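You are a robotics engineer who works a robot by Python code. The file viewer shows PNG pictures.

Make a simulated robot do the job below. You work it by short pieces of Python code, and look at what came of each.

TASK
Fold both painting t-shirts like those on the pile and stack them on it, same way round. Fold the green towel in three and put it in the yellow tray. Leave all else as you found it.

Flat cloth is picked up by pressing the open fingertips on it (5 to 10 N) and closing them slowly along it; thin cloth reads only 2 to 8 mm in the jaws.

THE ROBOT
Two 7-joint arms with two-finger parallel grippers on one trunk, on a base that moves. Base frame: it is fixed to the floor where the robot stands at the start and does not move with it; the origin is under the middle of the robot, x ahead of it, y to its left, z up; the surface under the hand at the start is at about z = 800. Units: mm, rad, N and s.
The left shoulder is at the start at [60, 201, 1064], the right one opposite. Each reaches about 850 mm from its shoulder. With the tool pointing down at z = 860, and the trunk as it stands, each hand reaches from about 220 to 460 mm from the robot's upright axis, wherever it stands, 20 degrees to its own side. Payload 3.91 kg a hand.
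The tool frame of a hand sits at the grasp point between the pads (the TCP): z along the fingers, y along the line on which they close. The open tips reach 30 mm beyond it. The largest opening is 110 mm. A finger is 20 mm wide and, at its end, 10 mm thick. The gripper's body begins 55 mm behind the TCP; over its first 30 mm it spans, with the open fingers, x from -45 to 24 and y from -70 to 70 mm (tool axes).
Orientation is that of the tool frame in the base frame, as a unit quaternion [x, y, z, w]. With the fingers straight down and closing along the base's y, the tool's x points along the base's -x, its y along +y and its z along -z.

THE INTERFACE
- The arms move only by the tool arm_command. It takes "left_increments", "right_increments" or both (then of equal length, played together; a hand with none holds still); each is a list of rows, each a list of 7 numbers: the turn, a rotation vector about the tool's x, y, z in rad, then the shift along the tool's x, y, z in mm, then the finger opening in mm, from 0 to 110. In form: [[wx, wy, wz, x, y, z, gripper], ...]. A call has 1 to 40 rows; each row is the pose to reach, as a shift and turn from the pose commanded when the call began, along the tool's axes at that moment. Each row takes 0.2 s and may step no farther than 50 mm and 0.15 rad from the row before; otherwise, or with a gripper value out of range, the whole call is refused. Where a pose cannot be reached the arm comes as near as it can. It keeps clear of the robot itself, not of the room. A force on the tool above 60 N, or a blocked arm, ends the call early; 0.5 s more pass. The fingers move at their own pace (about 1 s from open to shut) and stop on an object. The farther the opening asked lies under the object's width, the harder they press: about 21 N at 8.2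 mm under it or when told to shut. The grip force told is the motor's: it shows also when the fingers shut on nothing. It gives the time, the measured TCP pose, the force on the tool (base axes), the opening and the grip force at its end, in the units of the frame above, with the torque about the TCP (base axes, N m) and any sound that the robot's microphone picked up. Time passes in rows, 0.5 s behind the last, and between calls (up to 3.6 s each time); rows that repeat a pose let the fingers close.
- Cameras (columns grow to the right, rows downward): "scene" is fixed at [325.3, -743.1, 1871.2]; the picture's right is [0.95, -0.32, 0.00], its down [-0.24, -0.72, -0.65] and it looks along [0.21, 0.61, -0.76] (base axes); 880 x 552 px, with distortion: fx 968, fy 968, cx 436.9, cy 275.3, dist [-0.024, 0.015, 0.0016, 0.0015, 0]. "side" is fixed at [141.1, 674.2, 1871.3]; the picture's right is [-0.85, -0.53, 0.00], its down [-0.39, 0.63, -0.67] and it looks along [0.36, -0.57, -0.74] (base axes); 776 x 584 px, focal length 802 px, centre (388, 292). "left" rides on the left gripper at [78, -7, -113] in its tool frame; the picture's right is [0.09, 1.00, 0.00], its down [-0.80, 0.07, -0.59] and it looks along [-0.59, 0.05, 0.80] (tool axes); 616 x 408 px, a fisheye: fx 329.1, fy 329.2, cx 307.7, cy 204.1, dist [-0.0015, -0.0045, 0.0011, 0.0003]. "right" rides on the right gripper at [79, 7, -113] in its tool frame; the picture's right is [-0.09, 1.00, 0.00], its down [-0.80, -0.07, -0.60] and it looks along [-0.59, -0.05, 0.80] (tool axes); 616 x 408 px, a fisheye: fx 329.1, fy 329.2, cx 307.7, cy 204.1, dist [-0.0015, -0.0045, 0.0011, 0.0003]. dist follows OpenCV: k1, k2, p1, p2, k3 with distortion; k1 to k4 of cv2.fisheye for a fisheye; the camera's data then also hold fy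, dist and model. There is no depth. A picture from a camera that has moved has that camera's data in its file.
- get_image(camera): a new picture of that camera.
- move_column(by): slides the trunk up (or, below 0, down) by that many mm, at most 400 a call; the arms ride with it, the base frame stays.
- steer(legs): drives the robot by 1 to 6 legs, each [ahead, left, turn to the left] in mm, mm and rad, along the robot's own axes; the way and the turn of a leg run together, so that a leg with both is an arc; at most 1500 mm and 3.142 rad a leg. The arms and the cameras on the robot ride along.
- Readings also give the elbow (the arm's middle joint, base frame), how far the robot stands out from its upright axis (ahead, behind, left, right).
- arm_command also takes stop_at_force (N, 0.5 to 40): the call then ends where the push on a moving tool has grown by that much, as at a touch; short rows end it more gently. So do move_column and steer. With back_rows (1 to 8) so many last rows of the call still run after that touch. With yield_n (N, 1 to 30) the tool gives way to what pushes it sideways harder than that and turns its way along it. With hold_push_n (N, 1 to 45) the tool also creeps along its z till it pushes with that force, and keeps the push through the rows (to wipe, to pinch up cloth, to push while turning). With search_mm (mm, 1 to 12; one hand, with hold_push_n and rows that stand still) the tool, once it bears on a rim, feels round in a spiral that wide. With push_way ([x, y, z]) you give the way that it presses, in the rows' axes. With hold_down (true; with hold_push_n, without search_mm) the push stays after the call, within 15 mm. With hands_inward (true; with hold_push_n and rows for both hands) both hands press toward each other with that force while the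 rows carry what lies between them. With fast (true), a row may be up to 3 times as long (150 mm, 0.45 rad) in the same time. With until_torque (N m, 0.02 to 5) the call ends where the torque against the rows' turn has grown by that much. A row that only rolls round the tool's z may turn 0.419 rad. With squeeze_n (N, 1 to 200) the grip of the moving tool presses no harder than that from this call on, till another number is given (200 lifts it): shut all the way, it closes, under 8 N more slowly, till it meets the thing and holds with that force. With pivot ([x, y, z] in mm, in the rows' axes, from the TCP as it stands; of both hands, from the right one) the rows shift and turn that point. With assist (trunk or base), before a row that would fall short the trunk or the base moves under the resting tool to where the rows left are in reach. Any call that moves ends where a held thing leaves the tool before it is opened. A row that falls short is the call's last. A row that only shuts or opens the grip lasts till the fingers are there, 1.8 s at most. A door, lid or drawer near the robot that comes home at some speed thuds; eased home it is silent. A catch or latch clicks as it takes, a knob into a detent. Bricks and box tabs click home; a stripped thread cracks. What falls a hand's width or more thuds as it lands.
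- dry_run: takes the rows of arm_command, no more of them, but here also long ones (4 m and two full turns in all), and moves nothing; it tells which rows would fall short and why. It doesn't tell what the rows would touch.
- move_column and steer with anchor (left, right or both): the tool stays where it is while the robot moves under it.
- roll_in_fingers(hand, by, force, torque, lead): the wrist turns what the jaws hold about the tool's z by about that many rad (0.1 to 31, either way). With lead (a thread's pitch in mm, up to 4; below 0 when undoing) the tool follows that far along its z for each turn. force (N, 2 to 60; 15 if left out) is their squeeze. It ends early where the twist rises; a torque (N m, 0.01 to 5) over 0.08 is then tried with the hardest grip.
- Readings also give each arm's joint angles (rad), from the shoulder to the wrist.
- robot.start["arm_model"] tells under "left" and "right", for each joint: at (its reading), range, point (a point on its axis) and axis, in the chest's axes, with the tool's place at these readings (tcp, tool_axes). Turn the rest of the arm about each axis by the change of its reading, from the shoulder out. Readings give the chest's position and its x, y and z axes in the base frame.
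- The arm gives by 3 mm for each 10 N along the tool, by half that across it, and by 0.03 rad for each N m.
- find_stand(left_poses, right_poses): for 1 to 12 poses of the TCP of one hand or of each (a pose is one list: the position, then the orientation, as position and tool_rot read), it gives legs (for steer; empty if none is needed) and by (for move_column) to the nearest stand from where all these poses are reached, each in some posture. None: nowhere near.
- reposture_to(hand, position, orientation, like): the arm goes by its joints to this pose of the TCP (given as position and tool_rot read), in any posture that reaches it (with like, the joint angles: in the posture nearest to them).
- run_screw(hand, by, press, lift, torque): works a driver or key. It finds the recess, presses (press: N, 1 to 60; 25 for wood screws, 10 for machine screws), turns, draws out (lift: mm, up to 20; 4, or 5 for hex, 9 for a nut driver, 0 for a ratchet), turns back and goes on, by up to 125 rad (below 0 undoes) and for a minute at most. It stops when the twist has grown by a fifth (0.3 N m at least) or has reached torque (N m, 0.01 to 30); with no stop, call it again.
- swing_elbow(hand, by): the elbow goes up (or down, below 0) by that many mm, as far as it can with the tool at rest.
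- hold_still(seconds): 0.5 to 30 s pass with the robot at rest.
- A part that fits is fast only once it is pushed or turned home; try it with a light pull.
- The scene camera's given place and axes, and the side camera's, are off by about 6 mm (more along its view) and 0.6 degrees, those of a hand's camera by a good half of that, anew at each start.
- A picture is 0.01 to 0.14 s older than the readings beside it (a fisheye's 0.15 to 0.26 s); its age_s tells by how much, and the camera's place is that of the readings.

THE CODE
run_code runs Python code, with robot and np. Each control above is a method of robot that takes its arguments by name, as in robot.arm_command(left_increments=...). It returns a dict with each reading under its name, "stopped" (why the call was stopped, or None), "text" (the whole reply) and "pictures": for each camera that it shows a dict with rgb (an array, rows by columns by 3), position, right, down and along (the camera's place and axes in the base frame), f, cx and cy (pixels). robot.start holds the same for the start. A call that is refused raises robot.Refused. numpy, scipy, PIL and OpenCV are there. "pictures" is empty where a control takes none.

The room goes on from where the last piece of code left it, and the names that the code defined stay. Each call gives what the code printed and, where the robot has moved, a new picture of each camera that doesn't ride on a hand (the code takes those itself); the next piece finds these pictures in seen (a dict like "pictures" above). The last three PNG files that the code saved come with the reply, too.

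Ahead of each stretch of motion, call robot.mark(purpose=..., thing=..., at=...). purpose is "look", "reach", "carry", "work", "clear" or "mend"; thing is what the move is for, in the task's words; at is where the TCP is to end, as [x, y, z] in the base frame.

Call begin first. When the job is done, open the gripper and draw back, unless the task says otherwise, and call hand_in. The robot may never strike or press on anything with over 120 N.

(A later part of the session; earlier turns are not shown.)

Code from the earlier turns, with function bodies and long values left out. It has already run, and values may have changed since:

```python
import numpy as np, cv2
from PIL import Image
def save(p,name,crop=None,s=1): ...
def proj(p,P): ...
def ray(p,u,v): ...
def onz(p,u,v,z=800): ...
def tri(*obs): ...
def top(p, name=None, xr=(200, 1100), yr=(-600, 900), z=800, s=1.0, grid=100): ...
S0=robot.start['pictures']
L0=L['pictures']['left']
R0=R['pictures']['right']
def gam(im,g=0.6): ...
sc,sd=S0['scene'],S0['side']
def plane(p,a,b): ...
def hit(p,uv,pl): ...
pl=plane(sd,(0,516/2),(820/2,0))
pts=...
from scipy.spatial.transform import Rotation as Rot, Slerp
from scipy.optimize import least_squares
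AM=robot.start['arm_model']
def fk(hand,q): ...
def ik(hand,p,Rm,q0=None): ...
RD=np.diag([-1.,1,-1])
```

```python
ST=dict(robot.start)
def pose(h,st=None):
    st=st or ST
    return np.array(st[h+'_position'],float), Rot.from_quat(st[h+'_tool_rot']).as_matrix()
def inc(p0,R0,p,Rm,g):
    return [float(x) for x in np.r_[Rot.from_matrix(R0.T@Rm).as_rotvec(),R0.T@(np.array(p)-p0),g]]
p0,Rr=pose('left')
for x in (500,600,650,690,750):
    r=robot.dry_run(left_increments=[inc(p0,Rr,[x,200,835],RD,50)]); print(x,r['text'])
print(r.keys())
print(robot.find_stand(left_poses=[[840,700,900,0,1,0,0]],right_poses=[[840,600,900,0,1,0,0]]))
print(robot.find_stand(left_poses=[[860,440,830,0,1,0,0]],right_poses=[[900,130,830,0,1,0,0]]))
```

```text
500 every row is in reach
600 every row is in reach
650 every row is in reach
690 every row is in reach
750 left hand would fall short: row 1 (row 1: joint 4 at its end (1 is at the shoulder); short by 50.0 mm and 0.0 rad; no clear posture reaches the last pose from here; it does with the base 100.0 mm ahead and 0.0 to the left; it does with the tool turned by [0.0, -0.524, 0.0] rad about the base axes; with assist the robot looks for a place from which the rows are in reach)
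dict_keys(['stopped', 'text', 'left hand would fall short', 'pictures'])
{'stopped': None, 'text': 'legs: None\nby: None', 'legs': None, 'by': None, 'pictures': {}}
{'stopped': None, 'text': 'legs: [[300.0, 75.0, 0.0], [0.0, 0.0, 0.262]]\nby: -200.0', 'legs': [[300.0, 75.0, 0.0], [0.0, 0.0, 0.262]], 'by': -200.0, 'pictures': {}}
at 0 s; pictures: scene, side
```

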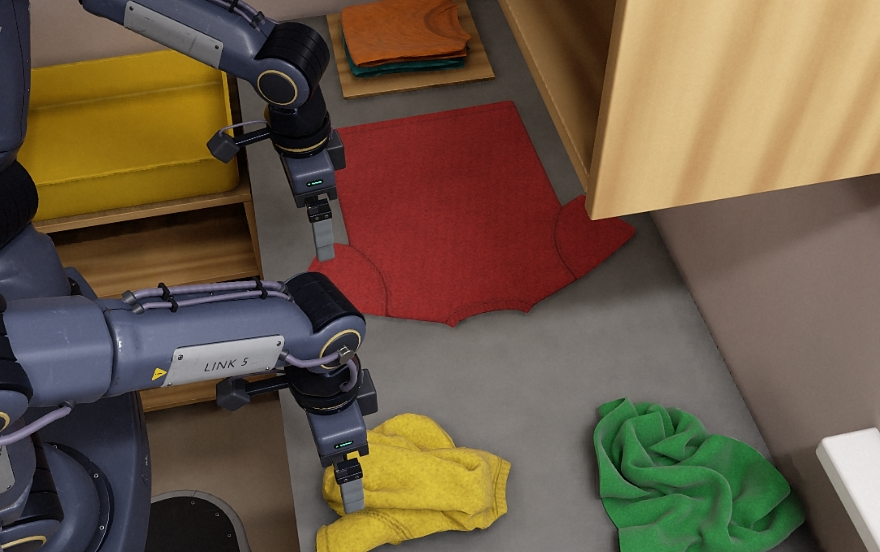

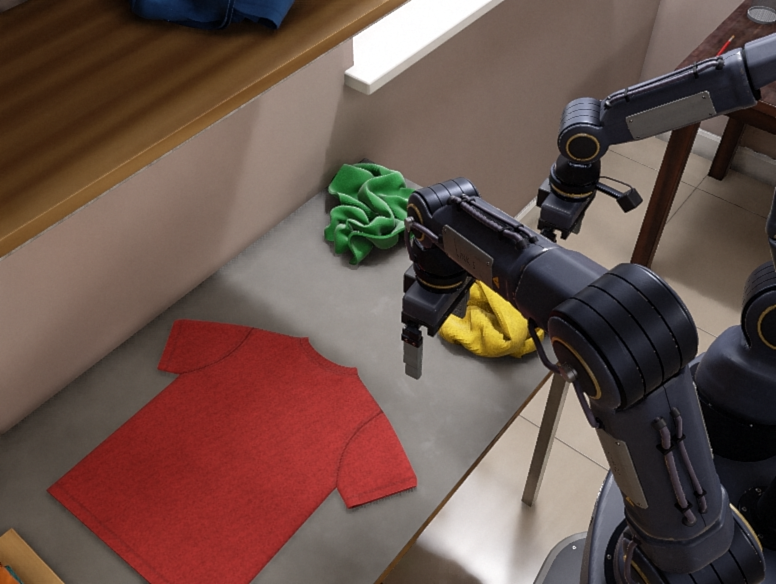

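```python
E=np.array([onz(R0,293/2,48/2),onz(R0,640/2,30/2),onz(R0,900/2,62/2),onz(L0,700/2,2/2),onz(L0,1110/2,152/2),onz(L0,1230/2,232/2)])
print(np.round(E)); k=np.polyfit(E[:,1],E[:,0],1); print(k,np.degrees(np.arctan(k[0])))
TH=-np.radians(6.2)
RT=Rot.from_euler('z',TH).as_matrix()   # table axes in base
def W(u,v,z=800): return RT@np.array([u,v,z],float)
def T(P): return RT.T@np.array(P,float)
print(np.round([T(e) for e in E]))
print('shelf foot',np.round(T(onz(L0,866/2,46/2,0))),np.round(T(onz(R0,1014/2,53/2,0))),tri((L0,866/2,46/2),(R0,1014/2,53/2)))
print('floor edge',[np.round(T(onz(sc,*uv,0))) for uv in [(144,412),(215,400)]])
def topT(p,name=None,ur=(300,1000),vr=(-400,900),z=800,s=1.0,grid=50,g=0.8):
    us=np.arange(ur[1],ur[0],-1/s); vs=np.arange(vr[1],vr[0],-1/s)
    U,V=np.meshgrid(us,vs,indexing='ij')
    uv=proj(p,np.stack([U,V,np.full_like(U,z)],-1)@RT.T).astype(np.float32)
    im=gam(cv2.remap(p['rgb'],uv[...,0],uv[...,1],cv2.INTER_CUBIC),g)
    if grid:
        ov=im.copy()
        xs=range(int(np.ceil(ur[0]/grid))*grid,int(ur[1])+1,grid); ys=range(int(np.ceil(vr[0]/grid))*grid,int(vr[1])+1,grid)
        for x in xs: r=int(round((ur[1]-x)*s)); cv2.line(ov,(0,r),(im.shape[1],r),(255,255,255),1)
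        for y in ys: c=int(round((vr[1]-y)*s)); cv2.line(ov,(c,0),(c,im.shape[0]),(255,255,255),1)
        im=cv2.addWeighted(im,0.8,ov,0.2,0)
        for x in xs: r=int(round((ur[1]-x)*s)); cv2.putText(im,str(x),(2,r-2),0,0.45,(0,255,255),1)
        for y in ys: c=int(round((vr[1]-y)*s)); cv2.putText(im,str(y),(c+2,12),0,0.45,(0,255,255),1)
    if name: Image.fromarray(im).save(name)
    return im
a=topT(sc,None,(480,850),(550,900),847,2); b=topT(L0,None,(480,850),(550,900),847,2)
Image.fromarray(np.hstack([a,b])).save('a.png')
Image.fromarray(np.vstack([topT(sc,None,(330,980),(0,650),802,1.3),]).astype(np.uint8)).save('b.png')
save(gam(np.hstack([L0['rgb'][:130,400:],R0['rgb'][:130,450:]])),'c.png',s=4)
```

```text
[[ 306. -376.  800.]
 [ 327. -206.  800.]
 [ 344.  -78.  800.]
 [ 363.  110.  800.]
 [ 389.  403.  800.]
 [ 411.  573.  800.]]
[1.06976336e-01 3.49180312e+02] 6.106070751237199
[[ 345. -341.  800.]
 [ 348. -169.  800.]
 [ 350.  -41.  800.]
 [ 349.  149.  800.]
 [ 343.  443.  800.]
 [ 347.  614.  800.]]
shelf foot [333. 553.   0.] [341. 543.   0.] (array([396.02905153, 524.84272297, -32.02605991]), [array([-0.5,  1. ]), array([ 0.3, -1. ])])
floor edge [array([  9., 587.,   0.]), array([169., 585.,   0.])]
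at 0 s; pictures: a.png, b.png, c.png
```

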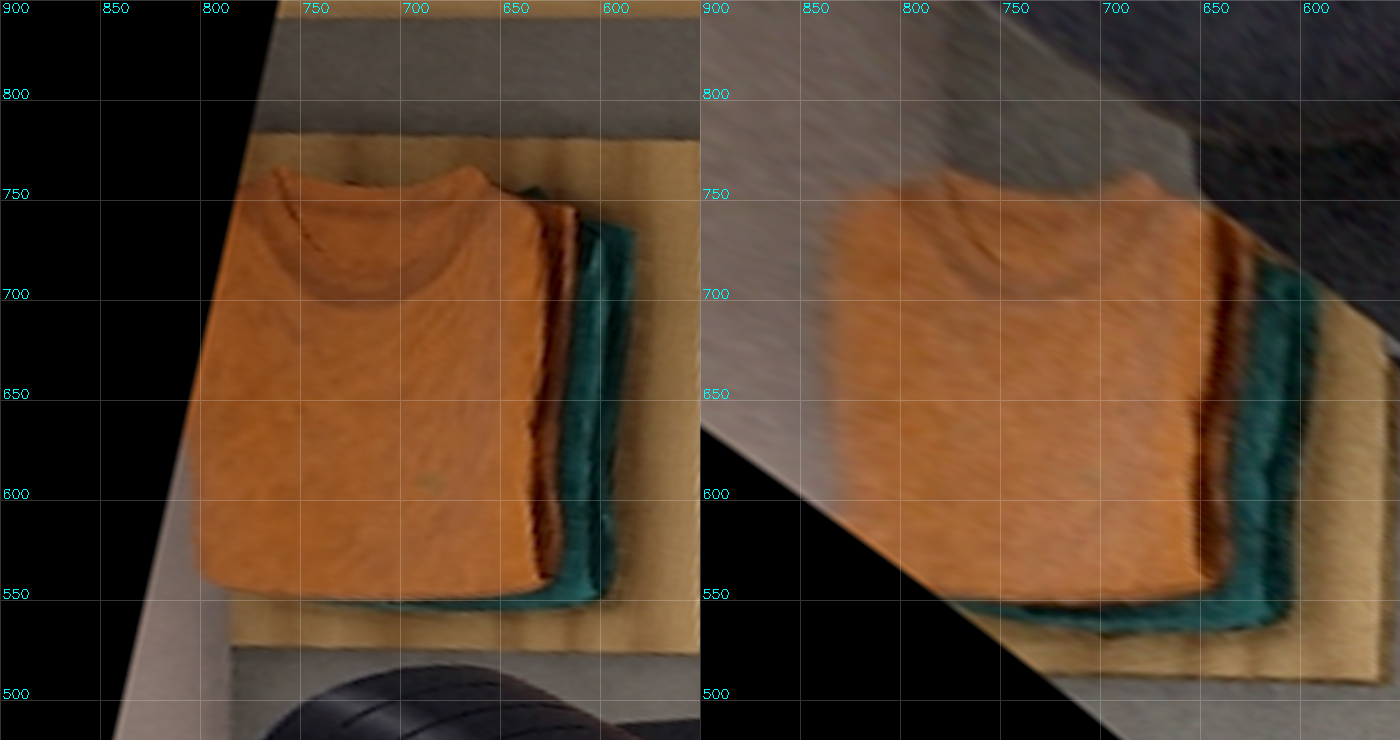

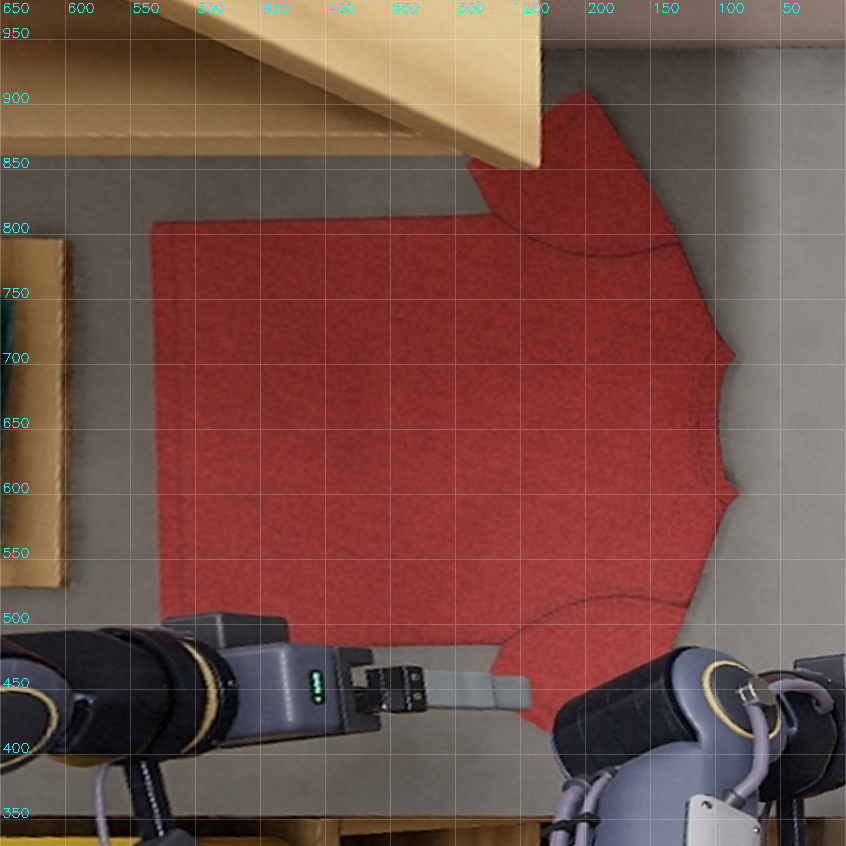

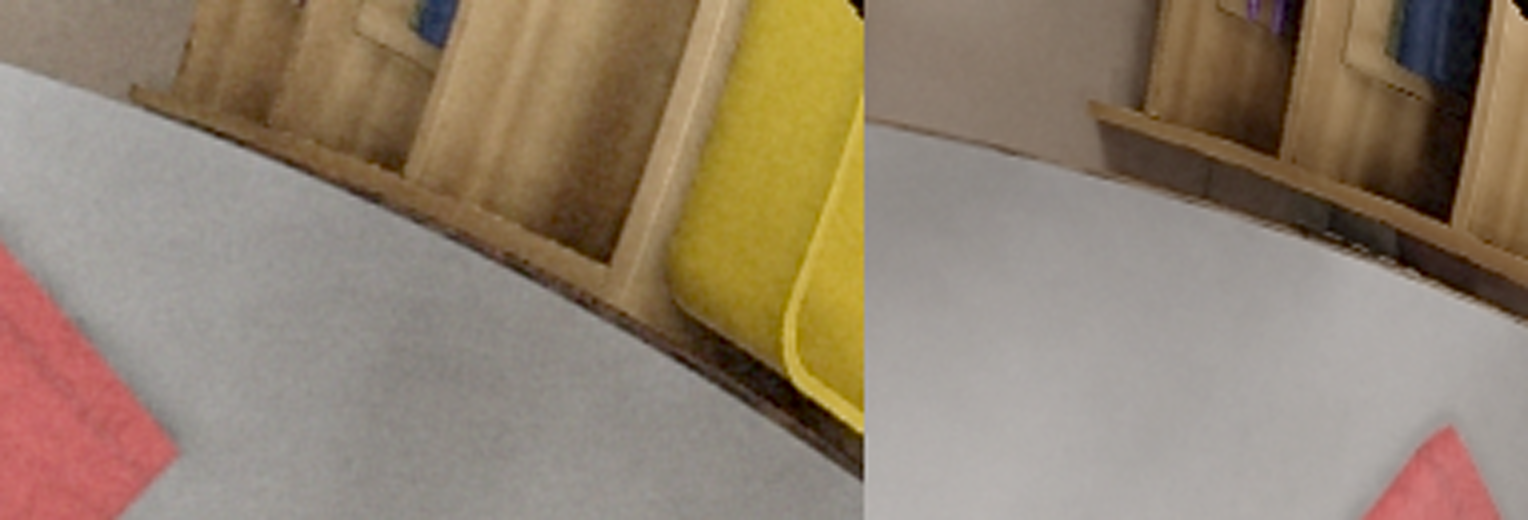

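```python
from scipy.interpolate import PchipInterpolator, CubicSpline
from scipy.spatial.transform import RotationSpline
def upd(r):
    for k,v in r.items():
        if k not in('pictures',): ST[k]=v
    return r
def ori(yaw=0,tu=0,tv=0):
    # table frame; yaw about vertical, then fingers lean toward (tu,tv) degrees
    Rm=Rot.from_euler('z',yaw,degrees=True).as_matrix()@RD
    return Rot.from_rotvec(np.radians([tv,-tu,0])).as_matrix()@Rm
def poseT(h):
    p,Rm=pose(h); return T(p),RT.T@Rm
def tipT(h):
    p,Rm=poseT(h); return p+30*Rm[:,2]
def baseT():
    x,y,hd=ST['robot x, y, heading']; return np.r_[T([x,y,0])[:2],np.degrees(hd-TH)]
def rep(r=None):
    if r is not None and r.get('stopped'): print('STOPPED',r['stopped'])
    if r is not None:
        for ln in r['text'].split('\n'):
            if not any(ln.startswith(k) for k in ('t:','left_','right_','trunk travel','robot x','stands out','chest ')): print('  >',ln)
    for h in('left','right'):
        p,Rm=poseT(h); print(h,'tcp',np.round(p,1),'tip',np.round(tipT(h),1),'z',np.round(Rm[:,2],2),'F',np.round(RT.T@np.array(ST[h+'_contact_force']),1),'w',ST[h+'_width'],ST[h+'_gripper_force'],'q',np.round(ST[h+'_joint angles'],2),'elb',np.round(T(ST[h+'_elbow'])))
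    print('t',ST['t'],'base',np.round(baseT(),1),'chest z',ST['chest position'][2],'out',ST['stands out'])
def drive(u,v,hd=0,**kw):
    b=baseT(); d=np.array([u,v])-b[:2]; a=np.radians(b[2]); dh=np.radians(hd)-a
    m=a+dh/2; k=1 if abs(dh)<1e-6 else (dh/2)/np.sin(dh/2)
    leg=[float(k*(np.cos(m)*d[0]+np.sin(m)*d[1])),float(k*(-np.sin(m)*d[0]+np.cos(m)*d[1])),float(dh)]
    r=upd(robot.steer(legs=[leg],**kw)); rep(r); return r
def mark(purpose,thing,p): robot.mark(purpose=purpose,thing=thing,at=[float(x) for x in np.round(W(*p))])
mark('reach','red painting t-shirt',(560,360,1057))
r=drive(112,238,0)
```

```text
left tcp [ 553.4  306.4 1056.5] tip [ 553.2  306.3 1026.5] z [-0. -0. -1.] F [-0.2  0.2  0.3] w 110.0 0.1 q [-0.52  0.48 -0.07  1.63 -0.3   1.21  0.58] elb [ 308.  467. 1372.]
right tcp [ 499.5   12.6 1006.2] tip [499.3  12.6 976.2] z [-0. -0. -1.] F [ 0.  -0.2  0. ] w 110.0 0.1 q [-0.11  0.22 -0.01  1.98 -0.41  1.02  0.33] elb [ 247.  -72. 1376.]
t 2.2 base [112.1 232.3  -0. ] chest z 1063.7 out [490.0, 290.0, 300.0, 370.0]
at 2 s; pictures: scene, side
```

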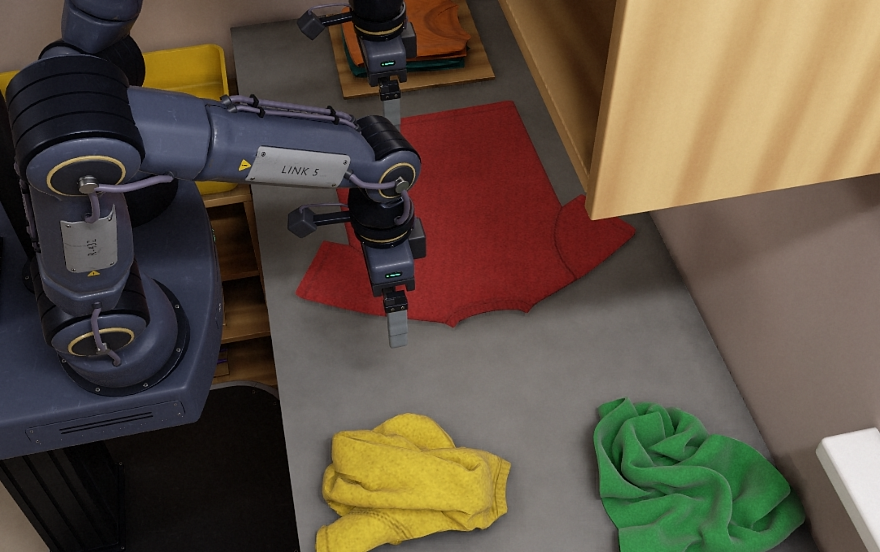

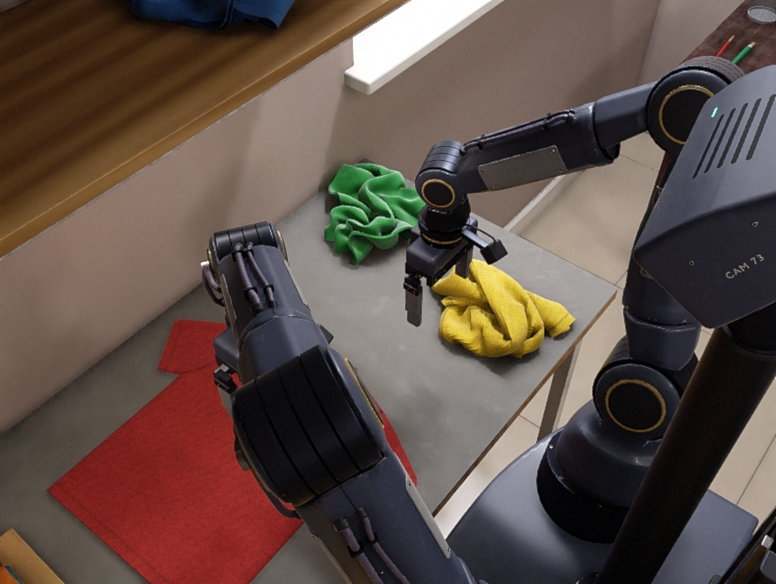

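```python
def cam(c): return robot.get_image(camera=c)['pictures'][c]
sc1,sd1=seen['scene'],seen['side']; L1=cam('left'); R1=cam('right')
save(gam(sc1['rgb']),'a.png',(0,200,300,500),3.5); save(gam(sd1['rgb']),'b.png',(420,380,776,584),3.5)
save(np.hstack([L1['rgb'],R1['rgb']]),'c.png',s=1.4)
```

```text
at 2 s; pictures: a.png, b.png, c.png
```

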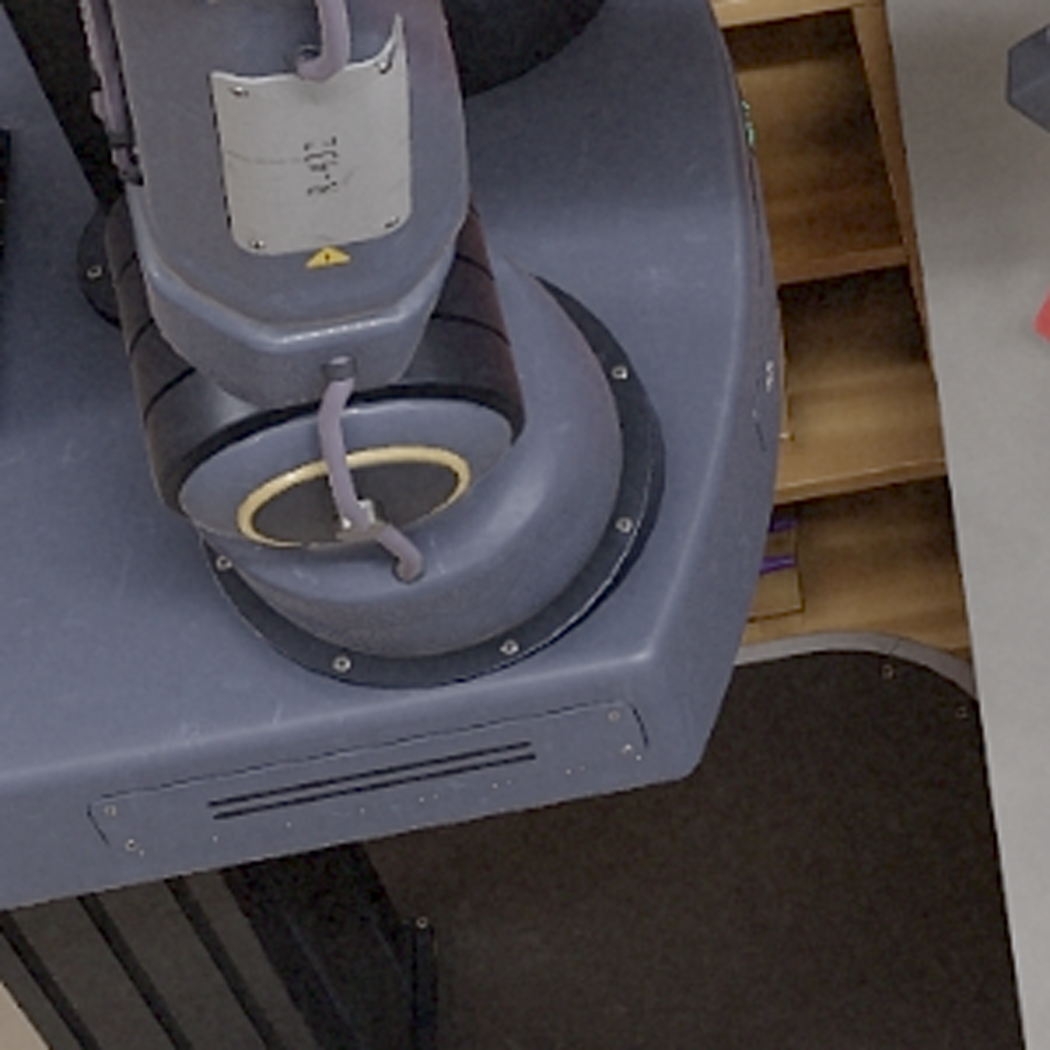

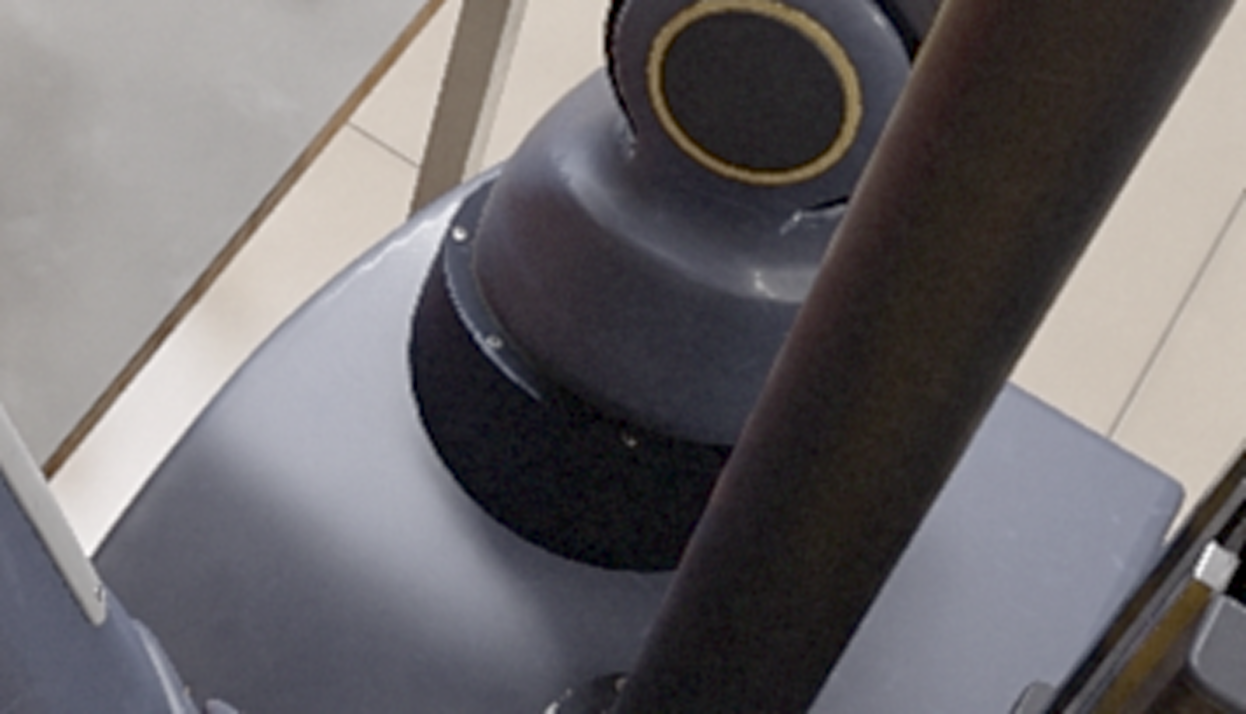

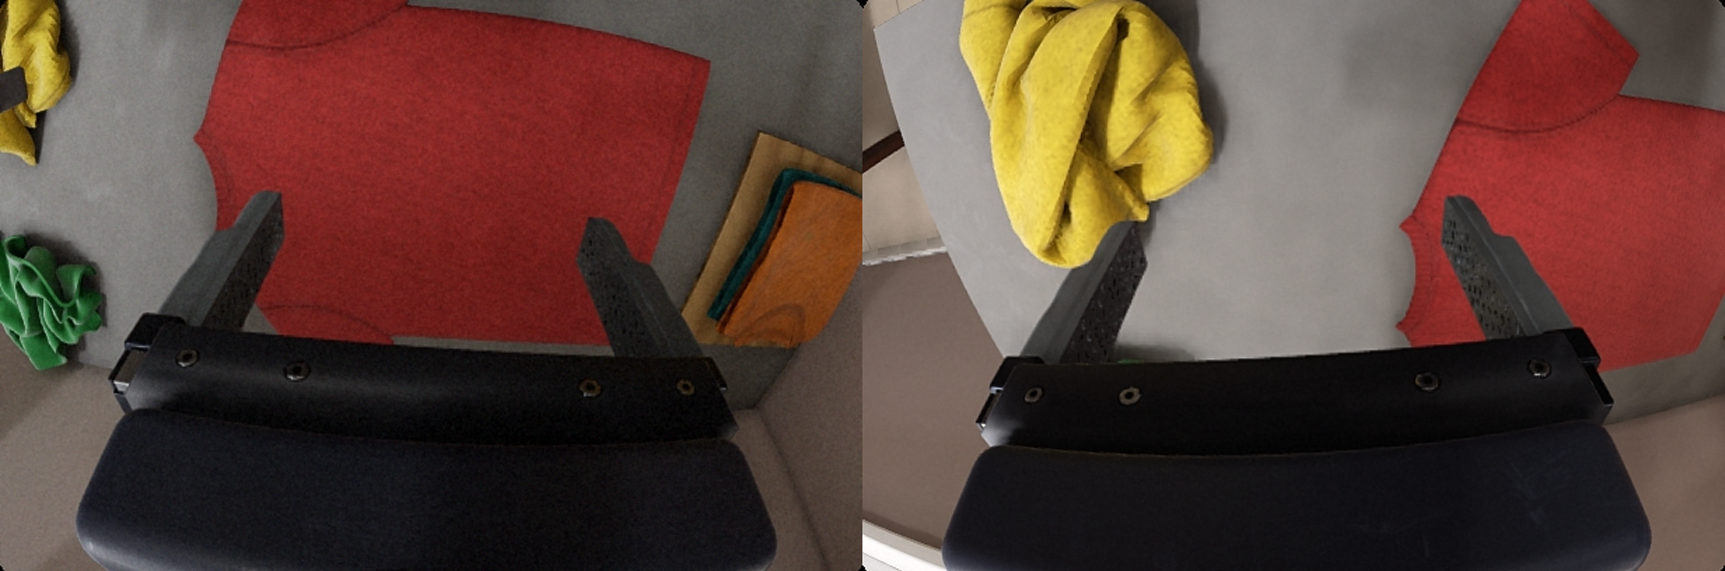

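```python
pl=plane(sd1,(420+1010/3.5,380+382/3.5),(420+1180/3.5,380+485/3.5))
for uv in [(0,200+780/3.5),(650/3.5,200+655/3.5)]: print('slab top',np.round(T(hit(sc1,uv,pl))))
A=hit(sc1,(650/3.5,200+655/3.5),pl); vv=T(A)[1]
plv=(RT[:,1],vv)
for uv in [(0,200+910/3.5),(690/3.5,200+776/3.5)]: print('slab bottom',np.round(T(hit(sc1,uv,plv))))
for z in (780,820,860): print(z,'front',np.round(T(onz(sc1,780/3.5,200+370/3.5,z))),np.round(T(onz(sd1,420+150/3.5,380+480/3.5,z))))
for z in (150,200,250): print(z,'base left',np.round(T(onz(sc1,840/3.5,200+635/3.5,z))), 'column',np.round(T(onz(sc1,420/3.5,200+922/3.5,z))))
a=topT(L1,None,(380,950),(50,900),802,1.0); b=topT(R1,None,(380,950),(50,600),802,1.0)
Image.fromarray(np.hstack([a,b])).save('a.png')
def rows_to(h,p,Rm,g):
    p0,R0_=poseT(h); return inc(p0,R0_,p,Rm,g)
def tcp_for(tip,Rm): return np.array(tip,float)-30*Rm[:,2]
for t in (25,30,35):
    Rr=ori(0,t); print(t,robot.dry_run(right_increments=[rows_to('right',tcp_for((872,213,808),Rr),Rr,40)])['text'])
for t in (0,10,20):
    Rr=ori(0,t); print(t,robot.dry_run(left_increments=[rows_to('left',tcp_for((803,505,808),Rr),Rr,40)])['text'])
```

```text
slab top [ 28.  -3. 887.]
slab top [248.  -3. 892.]
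slab bottom [  2.  -3. 809.]
slab bottom [247.  -3. 813.]
780 front [290. 207. 780.] [322. 188. 780.]
820 front [294. 174. 820.] [312. 207. 820.]
860 front [298. 140. 860.] [303. 225. 860.]
150 base left [244. 517. 150.] column [-10. 372. 150.]
200 base left [248. 482. 200.] column [  2. 340. 200.]
250 base left [253. 446. 250.] column [ 14. 309. 250.]
25 every row is in reach
30 every row is in reach
35 every row is in reach
0 every row is in reach
10 every row is in reach
20 every row is in reach
at 2 s; pictures: scene, side, a.png
```

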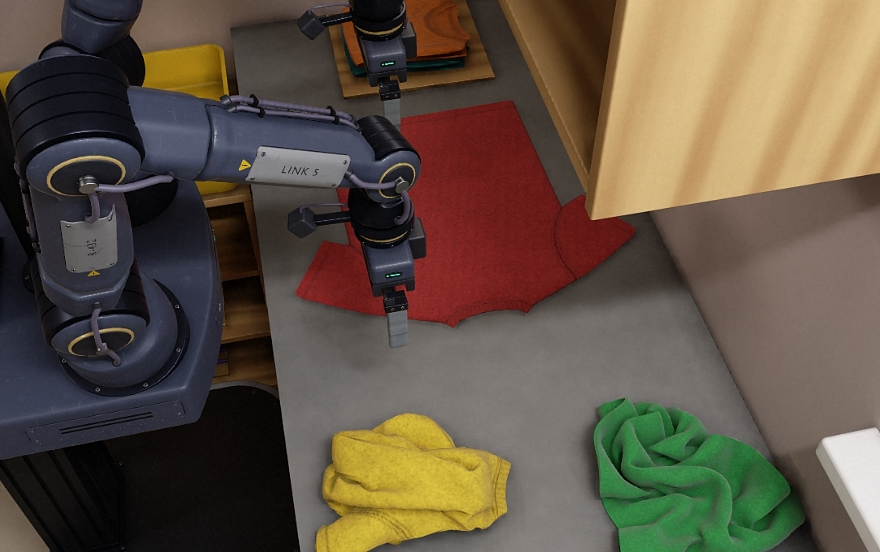

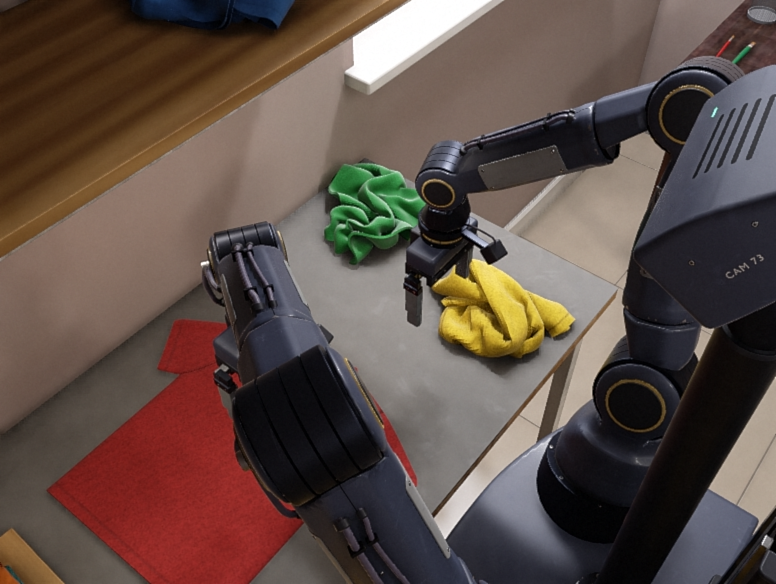

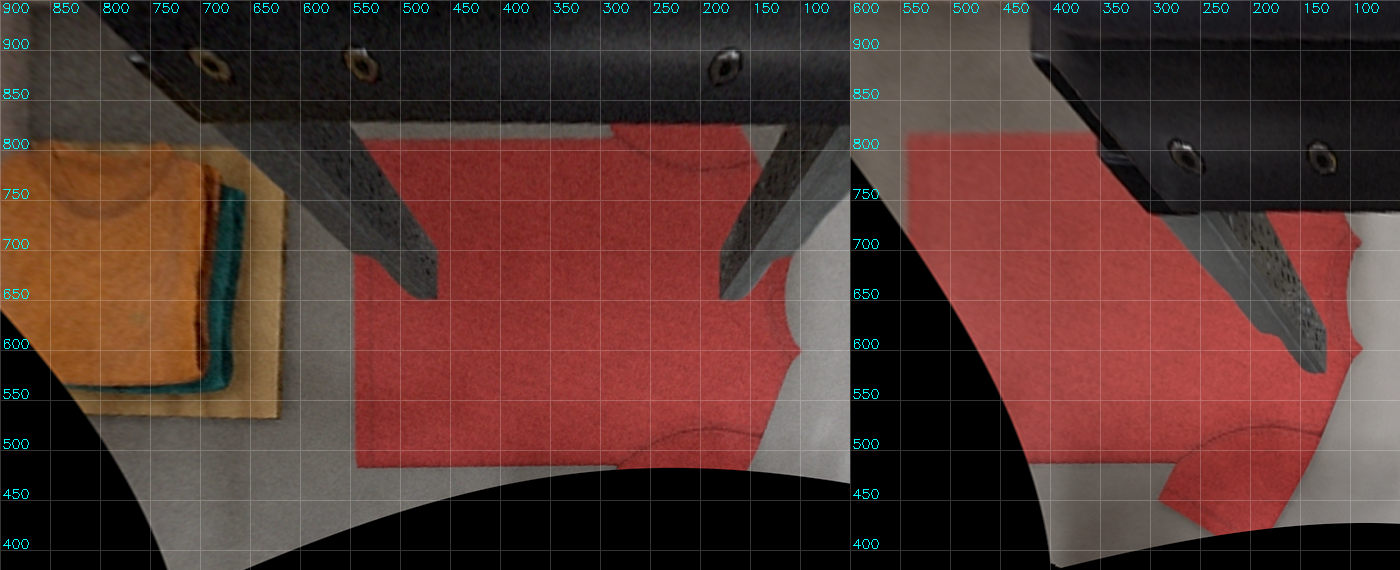

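```python
def fix(p,name):
    p=dict(p)
    d={'scene':(3,8,0),'side':(-7,-2,0)}.get(name)
    if d is not None: p['position']=np.array(p['position'])+RT@np.array(d,float)
    return p
def cam(c): return fix(robot.get_image(camera=c)['pictures'][c],c)
GR={'left':110,'right':110}
def build(wp,vmax=42,wmax=0.125,n=None,ease=0.25,tail=0):
    # wp: {hand:[(tip,R,g),...]} same count for both hands; tips in the table frame
    K=len(next(iter(wp.values()))); D={}; seg=np.zeros(K)
    for h,w in wp.items():
        p0,R0_=poseT(h); P=[tipT(h)];Rs=[R0_];G=[GR[h]]
        for p,Rm,g in w:
            P.append(P[-1] if p is None else np.array(p,float)); Rs.append(Rs[-1] if Rm is None else Rm); G.append(G[-1] if g is None else g)
        D[h]=(np.array(P),Rs,np.array(G,float),p0,R0_)
        for i in range(K):
            seg[i]=max(seg[i],np.linalg.norm(P[i+1]-P[i])/vmax,Rot.from_matrix(Rs[i].T@Rs[i+1]).magnitude()/wmax,abs(G[i+1]-G[i])/25,0.3)
    s=np.r_[0,np.cumsum(seg)]
    N=n or max(2,int(np.ceil(s[-1]/(1-ease))))
    while True:
        tt=np.linspace(0,1,401); vel=np.clip(np.minimum(tt,1-tt)/max(ease,1e-6),0,1) if ease else np.ones(401); c=np.cumsum(vel); c=(c-c[0])/(c[-1]-c[0])
        ss=np.interp(np.arange(1,N+1)/N,tt,c)*s[-1]; out={}; ok=True; tr={}
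        for h,(P,Rs,G,p0,R0_) in D.items():
            Pi=PchipInterpolator(s,P)(ss); Ri=Slerp(s,Rot.from_matrix(np.array(Rs)))(np.clip(ss,0,s[-1])).as_matrix(); Gi=np.interp(ss,s,G)
            C=Pi-30*Ri[:,:,2]; pp,Rp=p0,R0_
            for c_,r_ in zip(C,Ri):
                if np.linalg.norm(c_-pp)>49 or Rot.from_matrix(Rp.T@r_).magnitude()>0.147: ok=False
                pp,Rp=c_,r_
            rows=[inc(p0,R0_,c_,r_,g_) for c_,r_,g_ in zip(C,Ri,Gi)]
            out[h+'_increments']=rows+[rows[-1]]*tail
        if ok: return out
        N+=1
def go(left=None,right=None,dry=False,check=True,vmax=42,wmax=0.125,n=None,ease=0.25,tail=0,quiet=False,**kw):
    wp={h:w for h,w in(('left',left),('right',right)) if w}
    a=build(wp,vmax,wmax,n,ease,tail); N=len(next(iter(a.values())))
    if dry or check:
        t=robot.dry_run(**a)['text']
        if dry or 'every row' not in t:
            print('rows',N,'DRY:',t); return None
    r=upd(robot.arm_command(**a,**kw))
    for h in wp: GR[h]=a[h+'_increments'][-1][6]
    if not quiet or r['stopped']: rep(r)
    return r
def show(cs=('left','right'),name='h.png',s=1.4):
    global PIC
    PIC={c:cam(c) for c in('left','right','scene','side')}
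    save(np.hstack([PIC[c]['rgb'] for c in cs]),name,s=s)
mark('reach','red painting t-shirt',(803,505,845))
r=go(left=[((760,470,880),ori(0,10),50),((802,505,816),ori(0,10),36)],
     right=[((825,185,890),ori(0,25),50),((872,219,818),ori(0,25),36)])
show()
```

```text
> left joints allow a turn about the tool's z of: [3.316, -3.316]
  > right joints allow a turn about the tool's z of: [2.618, -3.491]
left tcp [796.  505.  846.9] tip [801.1 504.9 817.3] z [ 0.17 -0.   -0.99] F [-0.1  0.3  0. ] w 36.6 0.1 q [ 0.08  1.13 -0.1   0.88 -0.3   0.93  0.01] elb [ 479.  508. 1190.]
right tcp [858.9 219.6 846.3] tip [871.5 219.6 819.1] z [ 0.42 -0.   -0.91] F [-0.3  0.1  0.4] w 36.0 0.0 q [-0.28  1.45 -0.04  0.55 -0.53  0.85  0.5 ] elb [ 495.  106. 1133.]
t 6.2 base [112.1 232.2  -0. ] chest z 1063.7 out [770.0, 290.0, 340.0, 290.0]
at 6 s; pictures: scene, side, h.png
```

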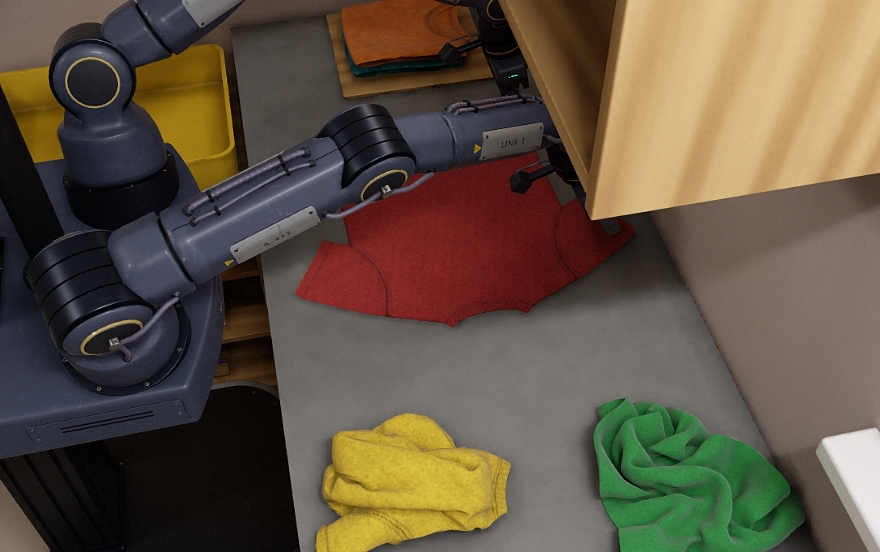

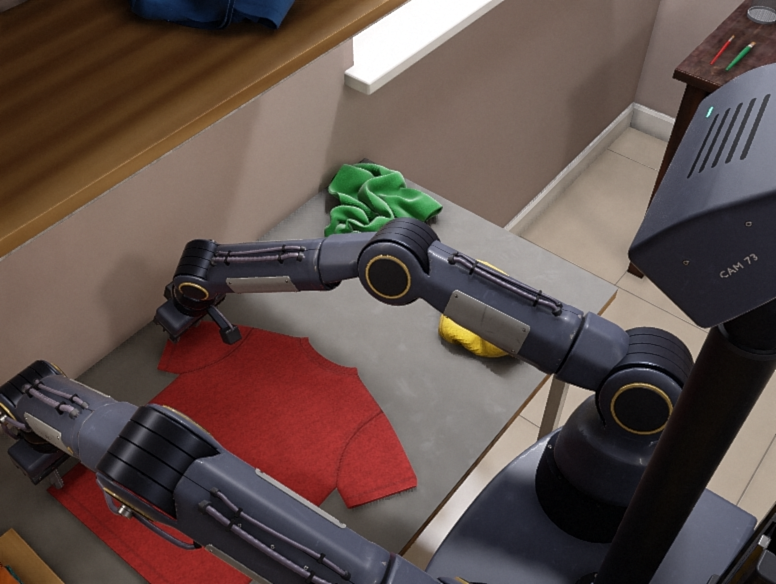

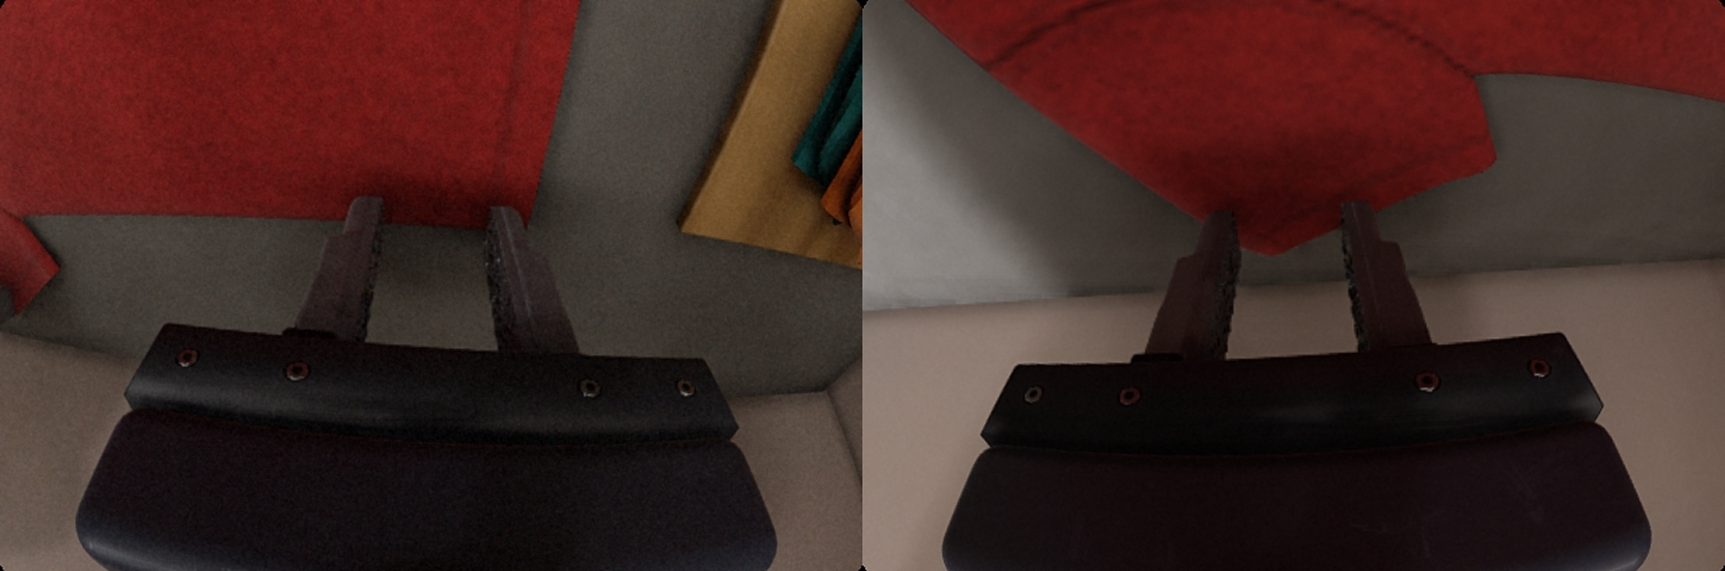

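```python
def PT(c,u,v,z=803,s=1.0): return np.round(T(onz(PIC[c] if isinstance(c,str) else c,u/s,v/s,z)),1)
print('hem corner',PT('left',531,230,s=1.4),'seam',PT('left',300,218,s=1.4),'board',PT('left',680,221,812,s=1.4))
print('sleeve tip',PT('right',1276-862,256,s=1.4),'lower',PT('right',1496-862,162,s=1.4),'pit',PT('right',1476-862,75,s=1.4))
def overlay(c,h,w):
    p,Rm=pose(h); im=cv2.resize(gam(PIC[c]['rgb']),None,fx=3,fy=3,interpolation=cv2.INTER_CUBIC)
    for sy in(-1,1):
        for x in(-10,10):
            for t in(0,10):
                for z in (30,0):
                    uv=proj(PIC[c],p+Rm@np.array([x,sy*(w/2+t),z]))*3+1; cv2.circle(im,(int(uv[0]),int(uv[1])),3,(0,255,0) if z else (0,255,255),-1)
    return im[300:800,600:1300]
save(np.hstack([overlay('left','left',36.6),overlay('right','right',36)]),'a.png')
```

```text
hem corner [809.8 546.4 803. ] seam [812.1 454.6 803. ] board [789.9 603.2 812. ]
sleeve tip [916.7 208.4 803. ] lower [861.1 297.1 803. ] pit [821.  279.9 803. ]
at 6 s; pictures: a.png
```

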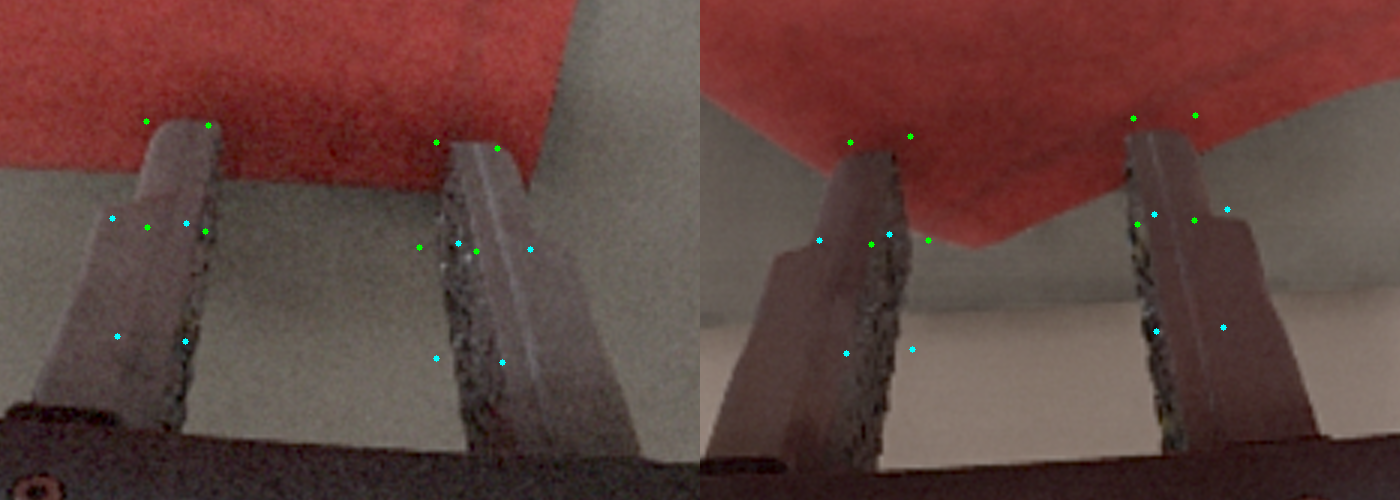

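```python
def fix(p,name):
    p=dict(p)
    d={'scene':(3,8,0),'side':(-7,-2,0)}.get(name)
    if d is not None: p['position']=np.array(p['position'])+RT@np.array(d,float)
    if name=='left': p['cx']=p['cx']+4.5
    if name=='right': p['cx']=p['cx']-3.0; p['cy']=p['cy']+1.5
    return p
def pinch(hands,shift={},wait=6,force=7,steps=6,**kw):
    a={}
    for h in hands:
        g=GR[h]; p0,R0_=poseT(h); d=R0_.T@np.array(shift.get(h,(0,0,0)),float)
        rows=[[0,0,0,0,0,0,g]]*wait
        for k in range(1,steps+1):
            f=k/steps; rows.append([0,0,0,*[float(x) for x in d*f],float(g*(1-f))])
        rows+=[rows[-1]]*3
        a[h+'_increments']=rows
    r=upd(robot.arm_command(**a,hold_push_n=force,**kw))
    for h in hands: GR[h]=0
    rep(r); return r
mark('reach','red painting t-shirt',(798,495,834))
r=pinch(('left','right'),{'left':(0,-10,0)},wait=8)
show()
```

```text
> left joints allow a turn about the tool's z of: [3.316, -3.316]
  > right joints allow a turn about the tool's z of: [2.618, -3.491]
left tcp [800.  497.4 833.1] tip [805.2 497.5 803.6] z [ 0.18  0.   -0.98] F [-1.   3.2  7.9] w 1.9 21.0 q [ 0.07  1.17 -0.1   0.85 -0.3   0.92  0.02] elb [ 485.  502. 1179.]
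right tcp [866.6 219.5 833. ] tip [879.5 219.5 805.9] z [ 0.43  0.   -0.9 ] F [-0.1 -0.4  6.1] w 2.5 15.8 q [-0.26  1.51 -0.04  0.47 -0.53  0.86  0.48] elb [ 499.  110. 1113.]
t 9.8 base [112.1 232.2  -0. ] chest z 1063.7 out [780.0, 290.0, 330.0, 290.0]
at 10 s; pictures: scene, side, h.png
```

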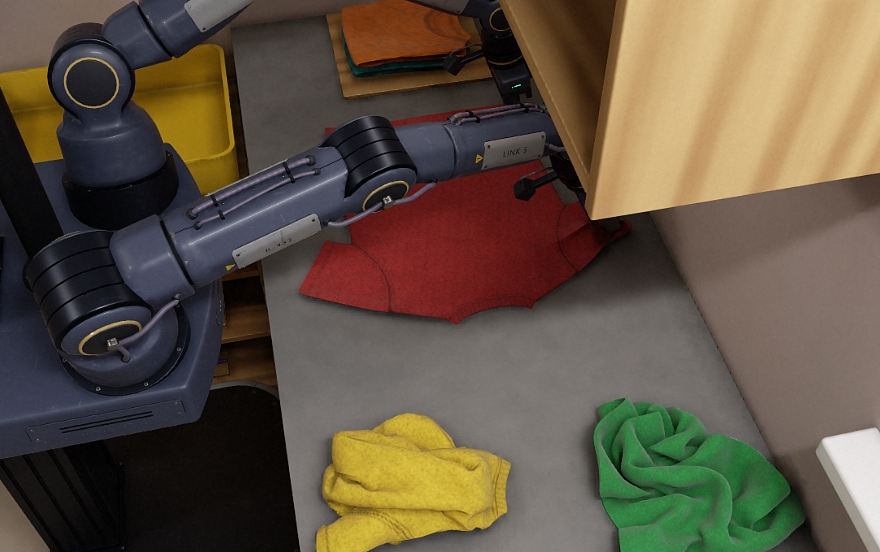

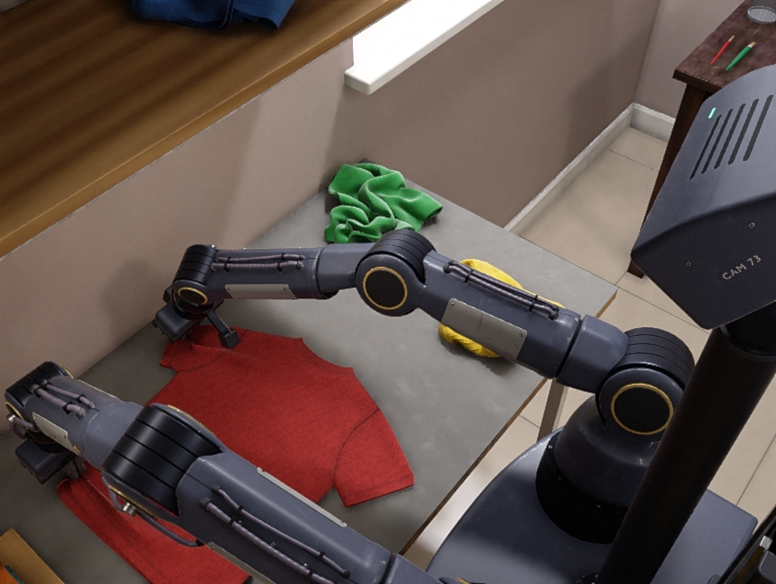

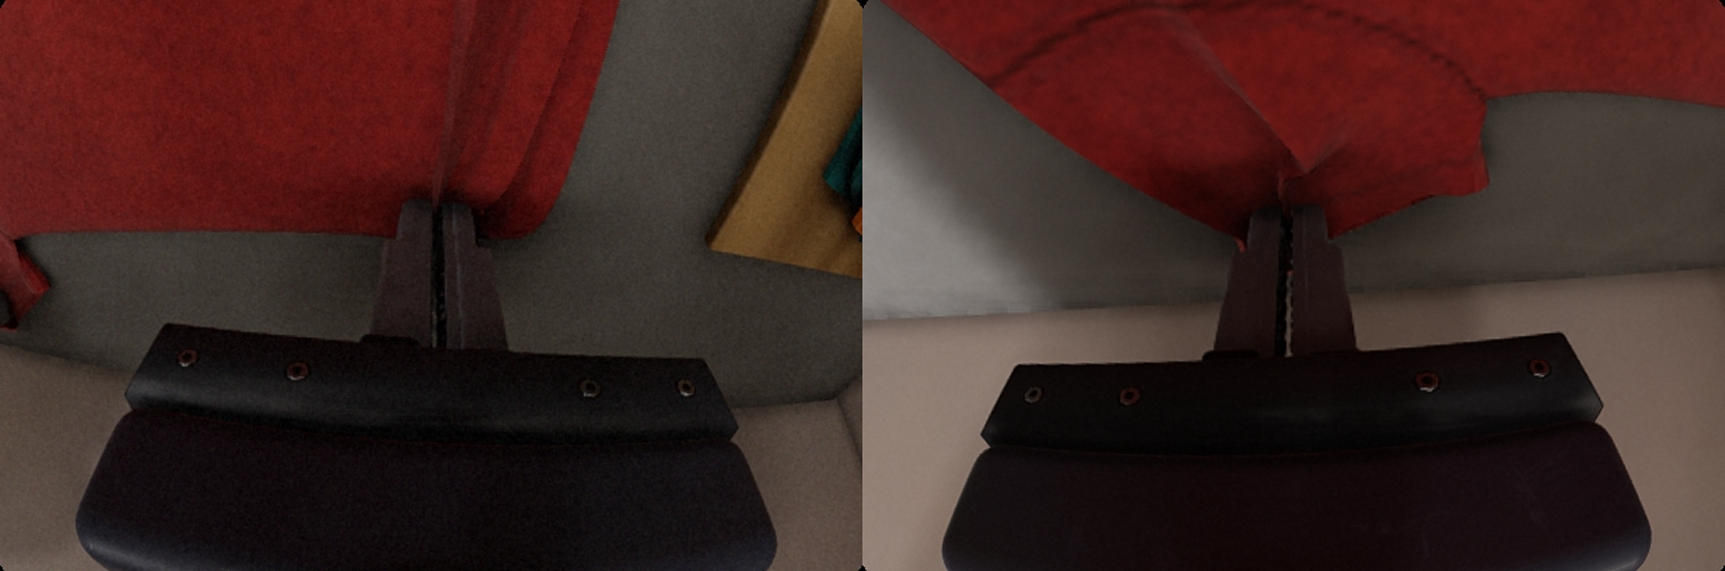

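```python
mark('work','red painting t-shirt',(668,500,848))
r=go(left=[((788,500,843),ori(0,14),0),((744,503,862),ori(0,24),0),((706,505,848),ori(0,34),0),((688,505,826),ori(0,40),0)],
     right=[((838,219,885),ori(0,28),0),((745,218,918),ori(0,33),0),((662,217,878),ori(0,38),0),((622,217,830),ori(0,40),0)],vmax=30)
show()
def tops(ur=(380,950),vr=(50,620),z=803,s=1.2,cs=('scene','side'),name='a.png'):
    Image.fromarray(np.hstack([topT(PIC[c],None,ur,vr,z,s) for c in cs])).save(name)
tops()
```

```text
> left joints allow a turn about the tool's z of: [2.094, -5.585]
  > right joints allow a turn about the tool's z of: [4.887, -1.047]
left tcp [667.6 502.3 845.1] tip [686.8 502.4 822.1] z [ 0.64  0.   -0.77] F [-0.   0.3  0.1] w 1.9 20.9 q [-0.14  0.82 -0.47  1.93 -0.34 -0.32  0.19] elb [ 417.  482. 1292.]
right tcp [603.  216.8 850.6] tip [622.  216.7 827.4] z [ 0.63 -0.   -0.77] F [0.3 0.3 0.6] w 2.5 15.8 q [-1.22  1.31 -0.92  1.99 -0.58 -0.24  1.44] elb [ 286.  293. 1250.]
t 13.6 base [112.1 232.2  -0. ] chest z 1063.4 out [580.0, 290.0, 320.0, 290.0]
at 14 s; pictures: scene, side, h.png, a.png
```

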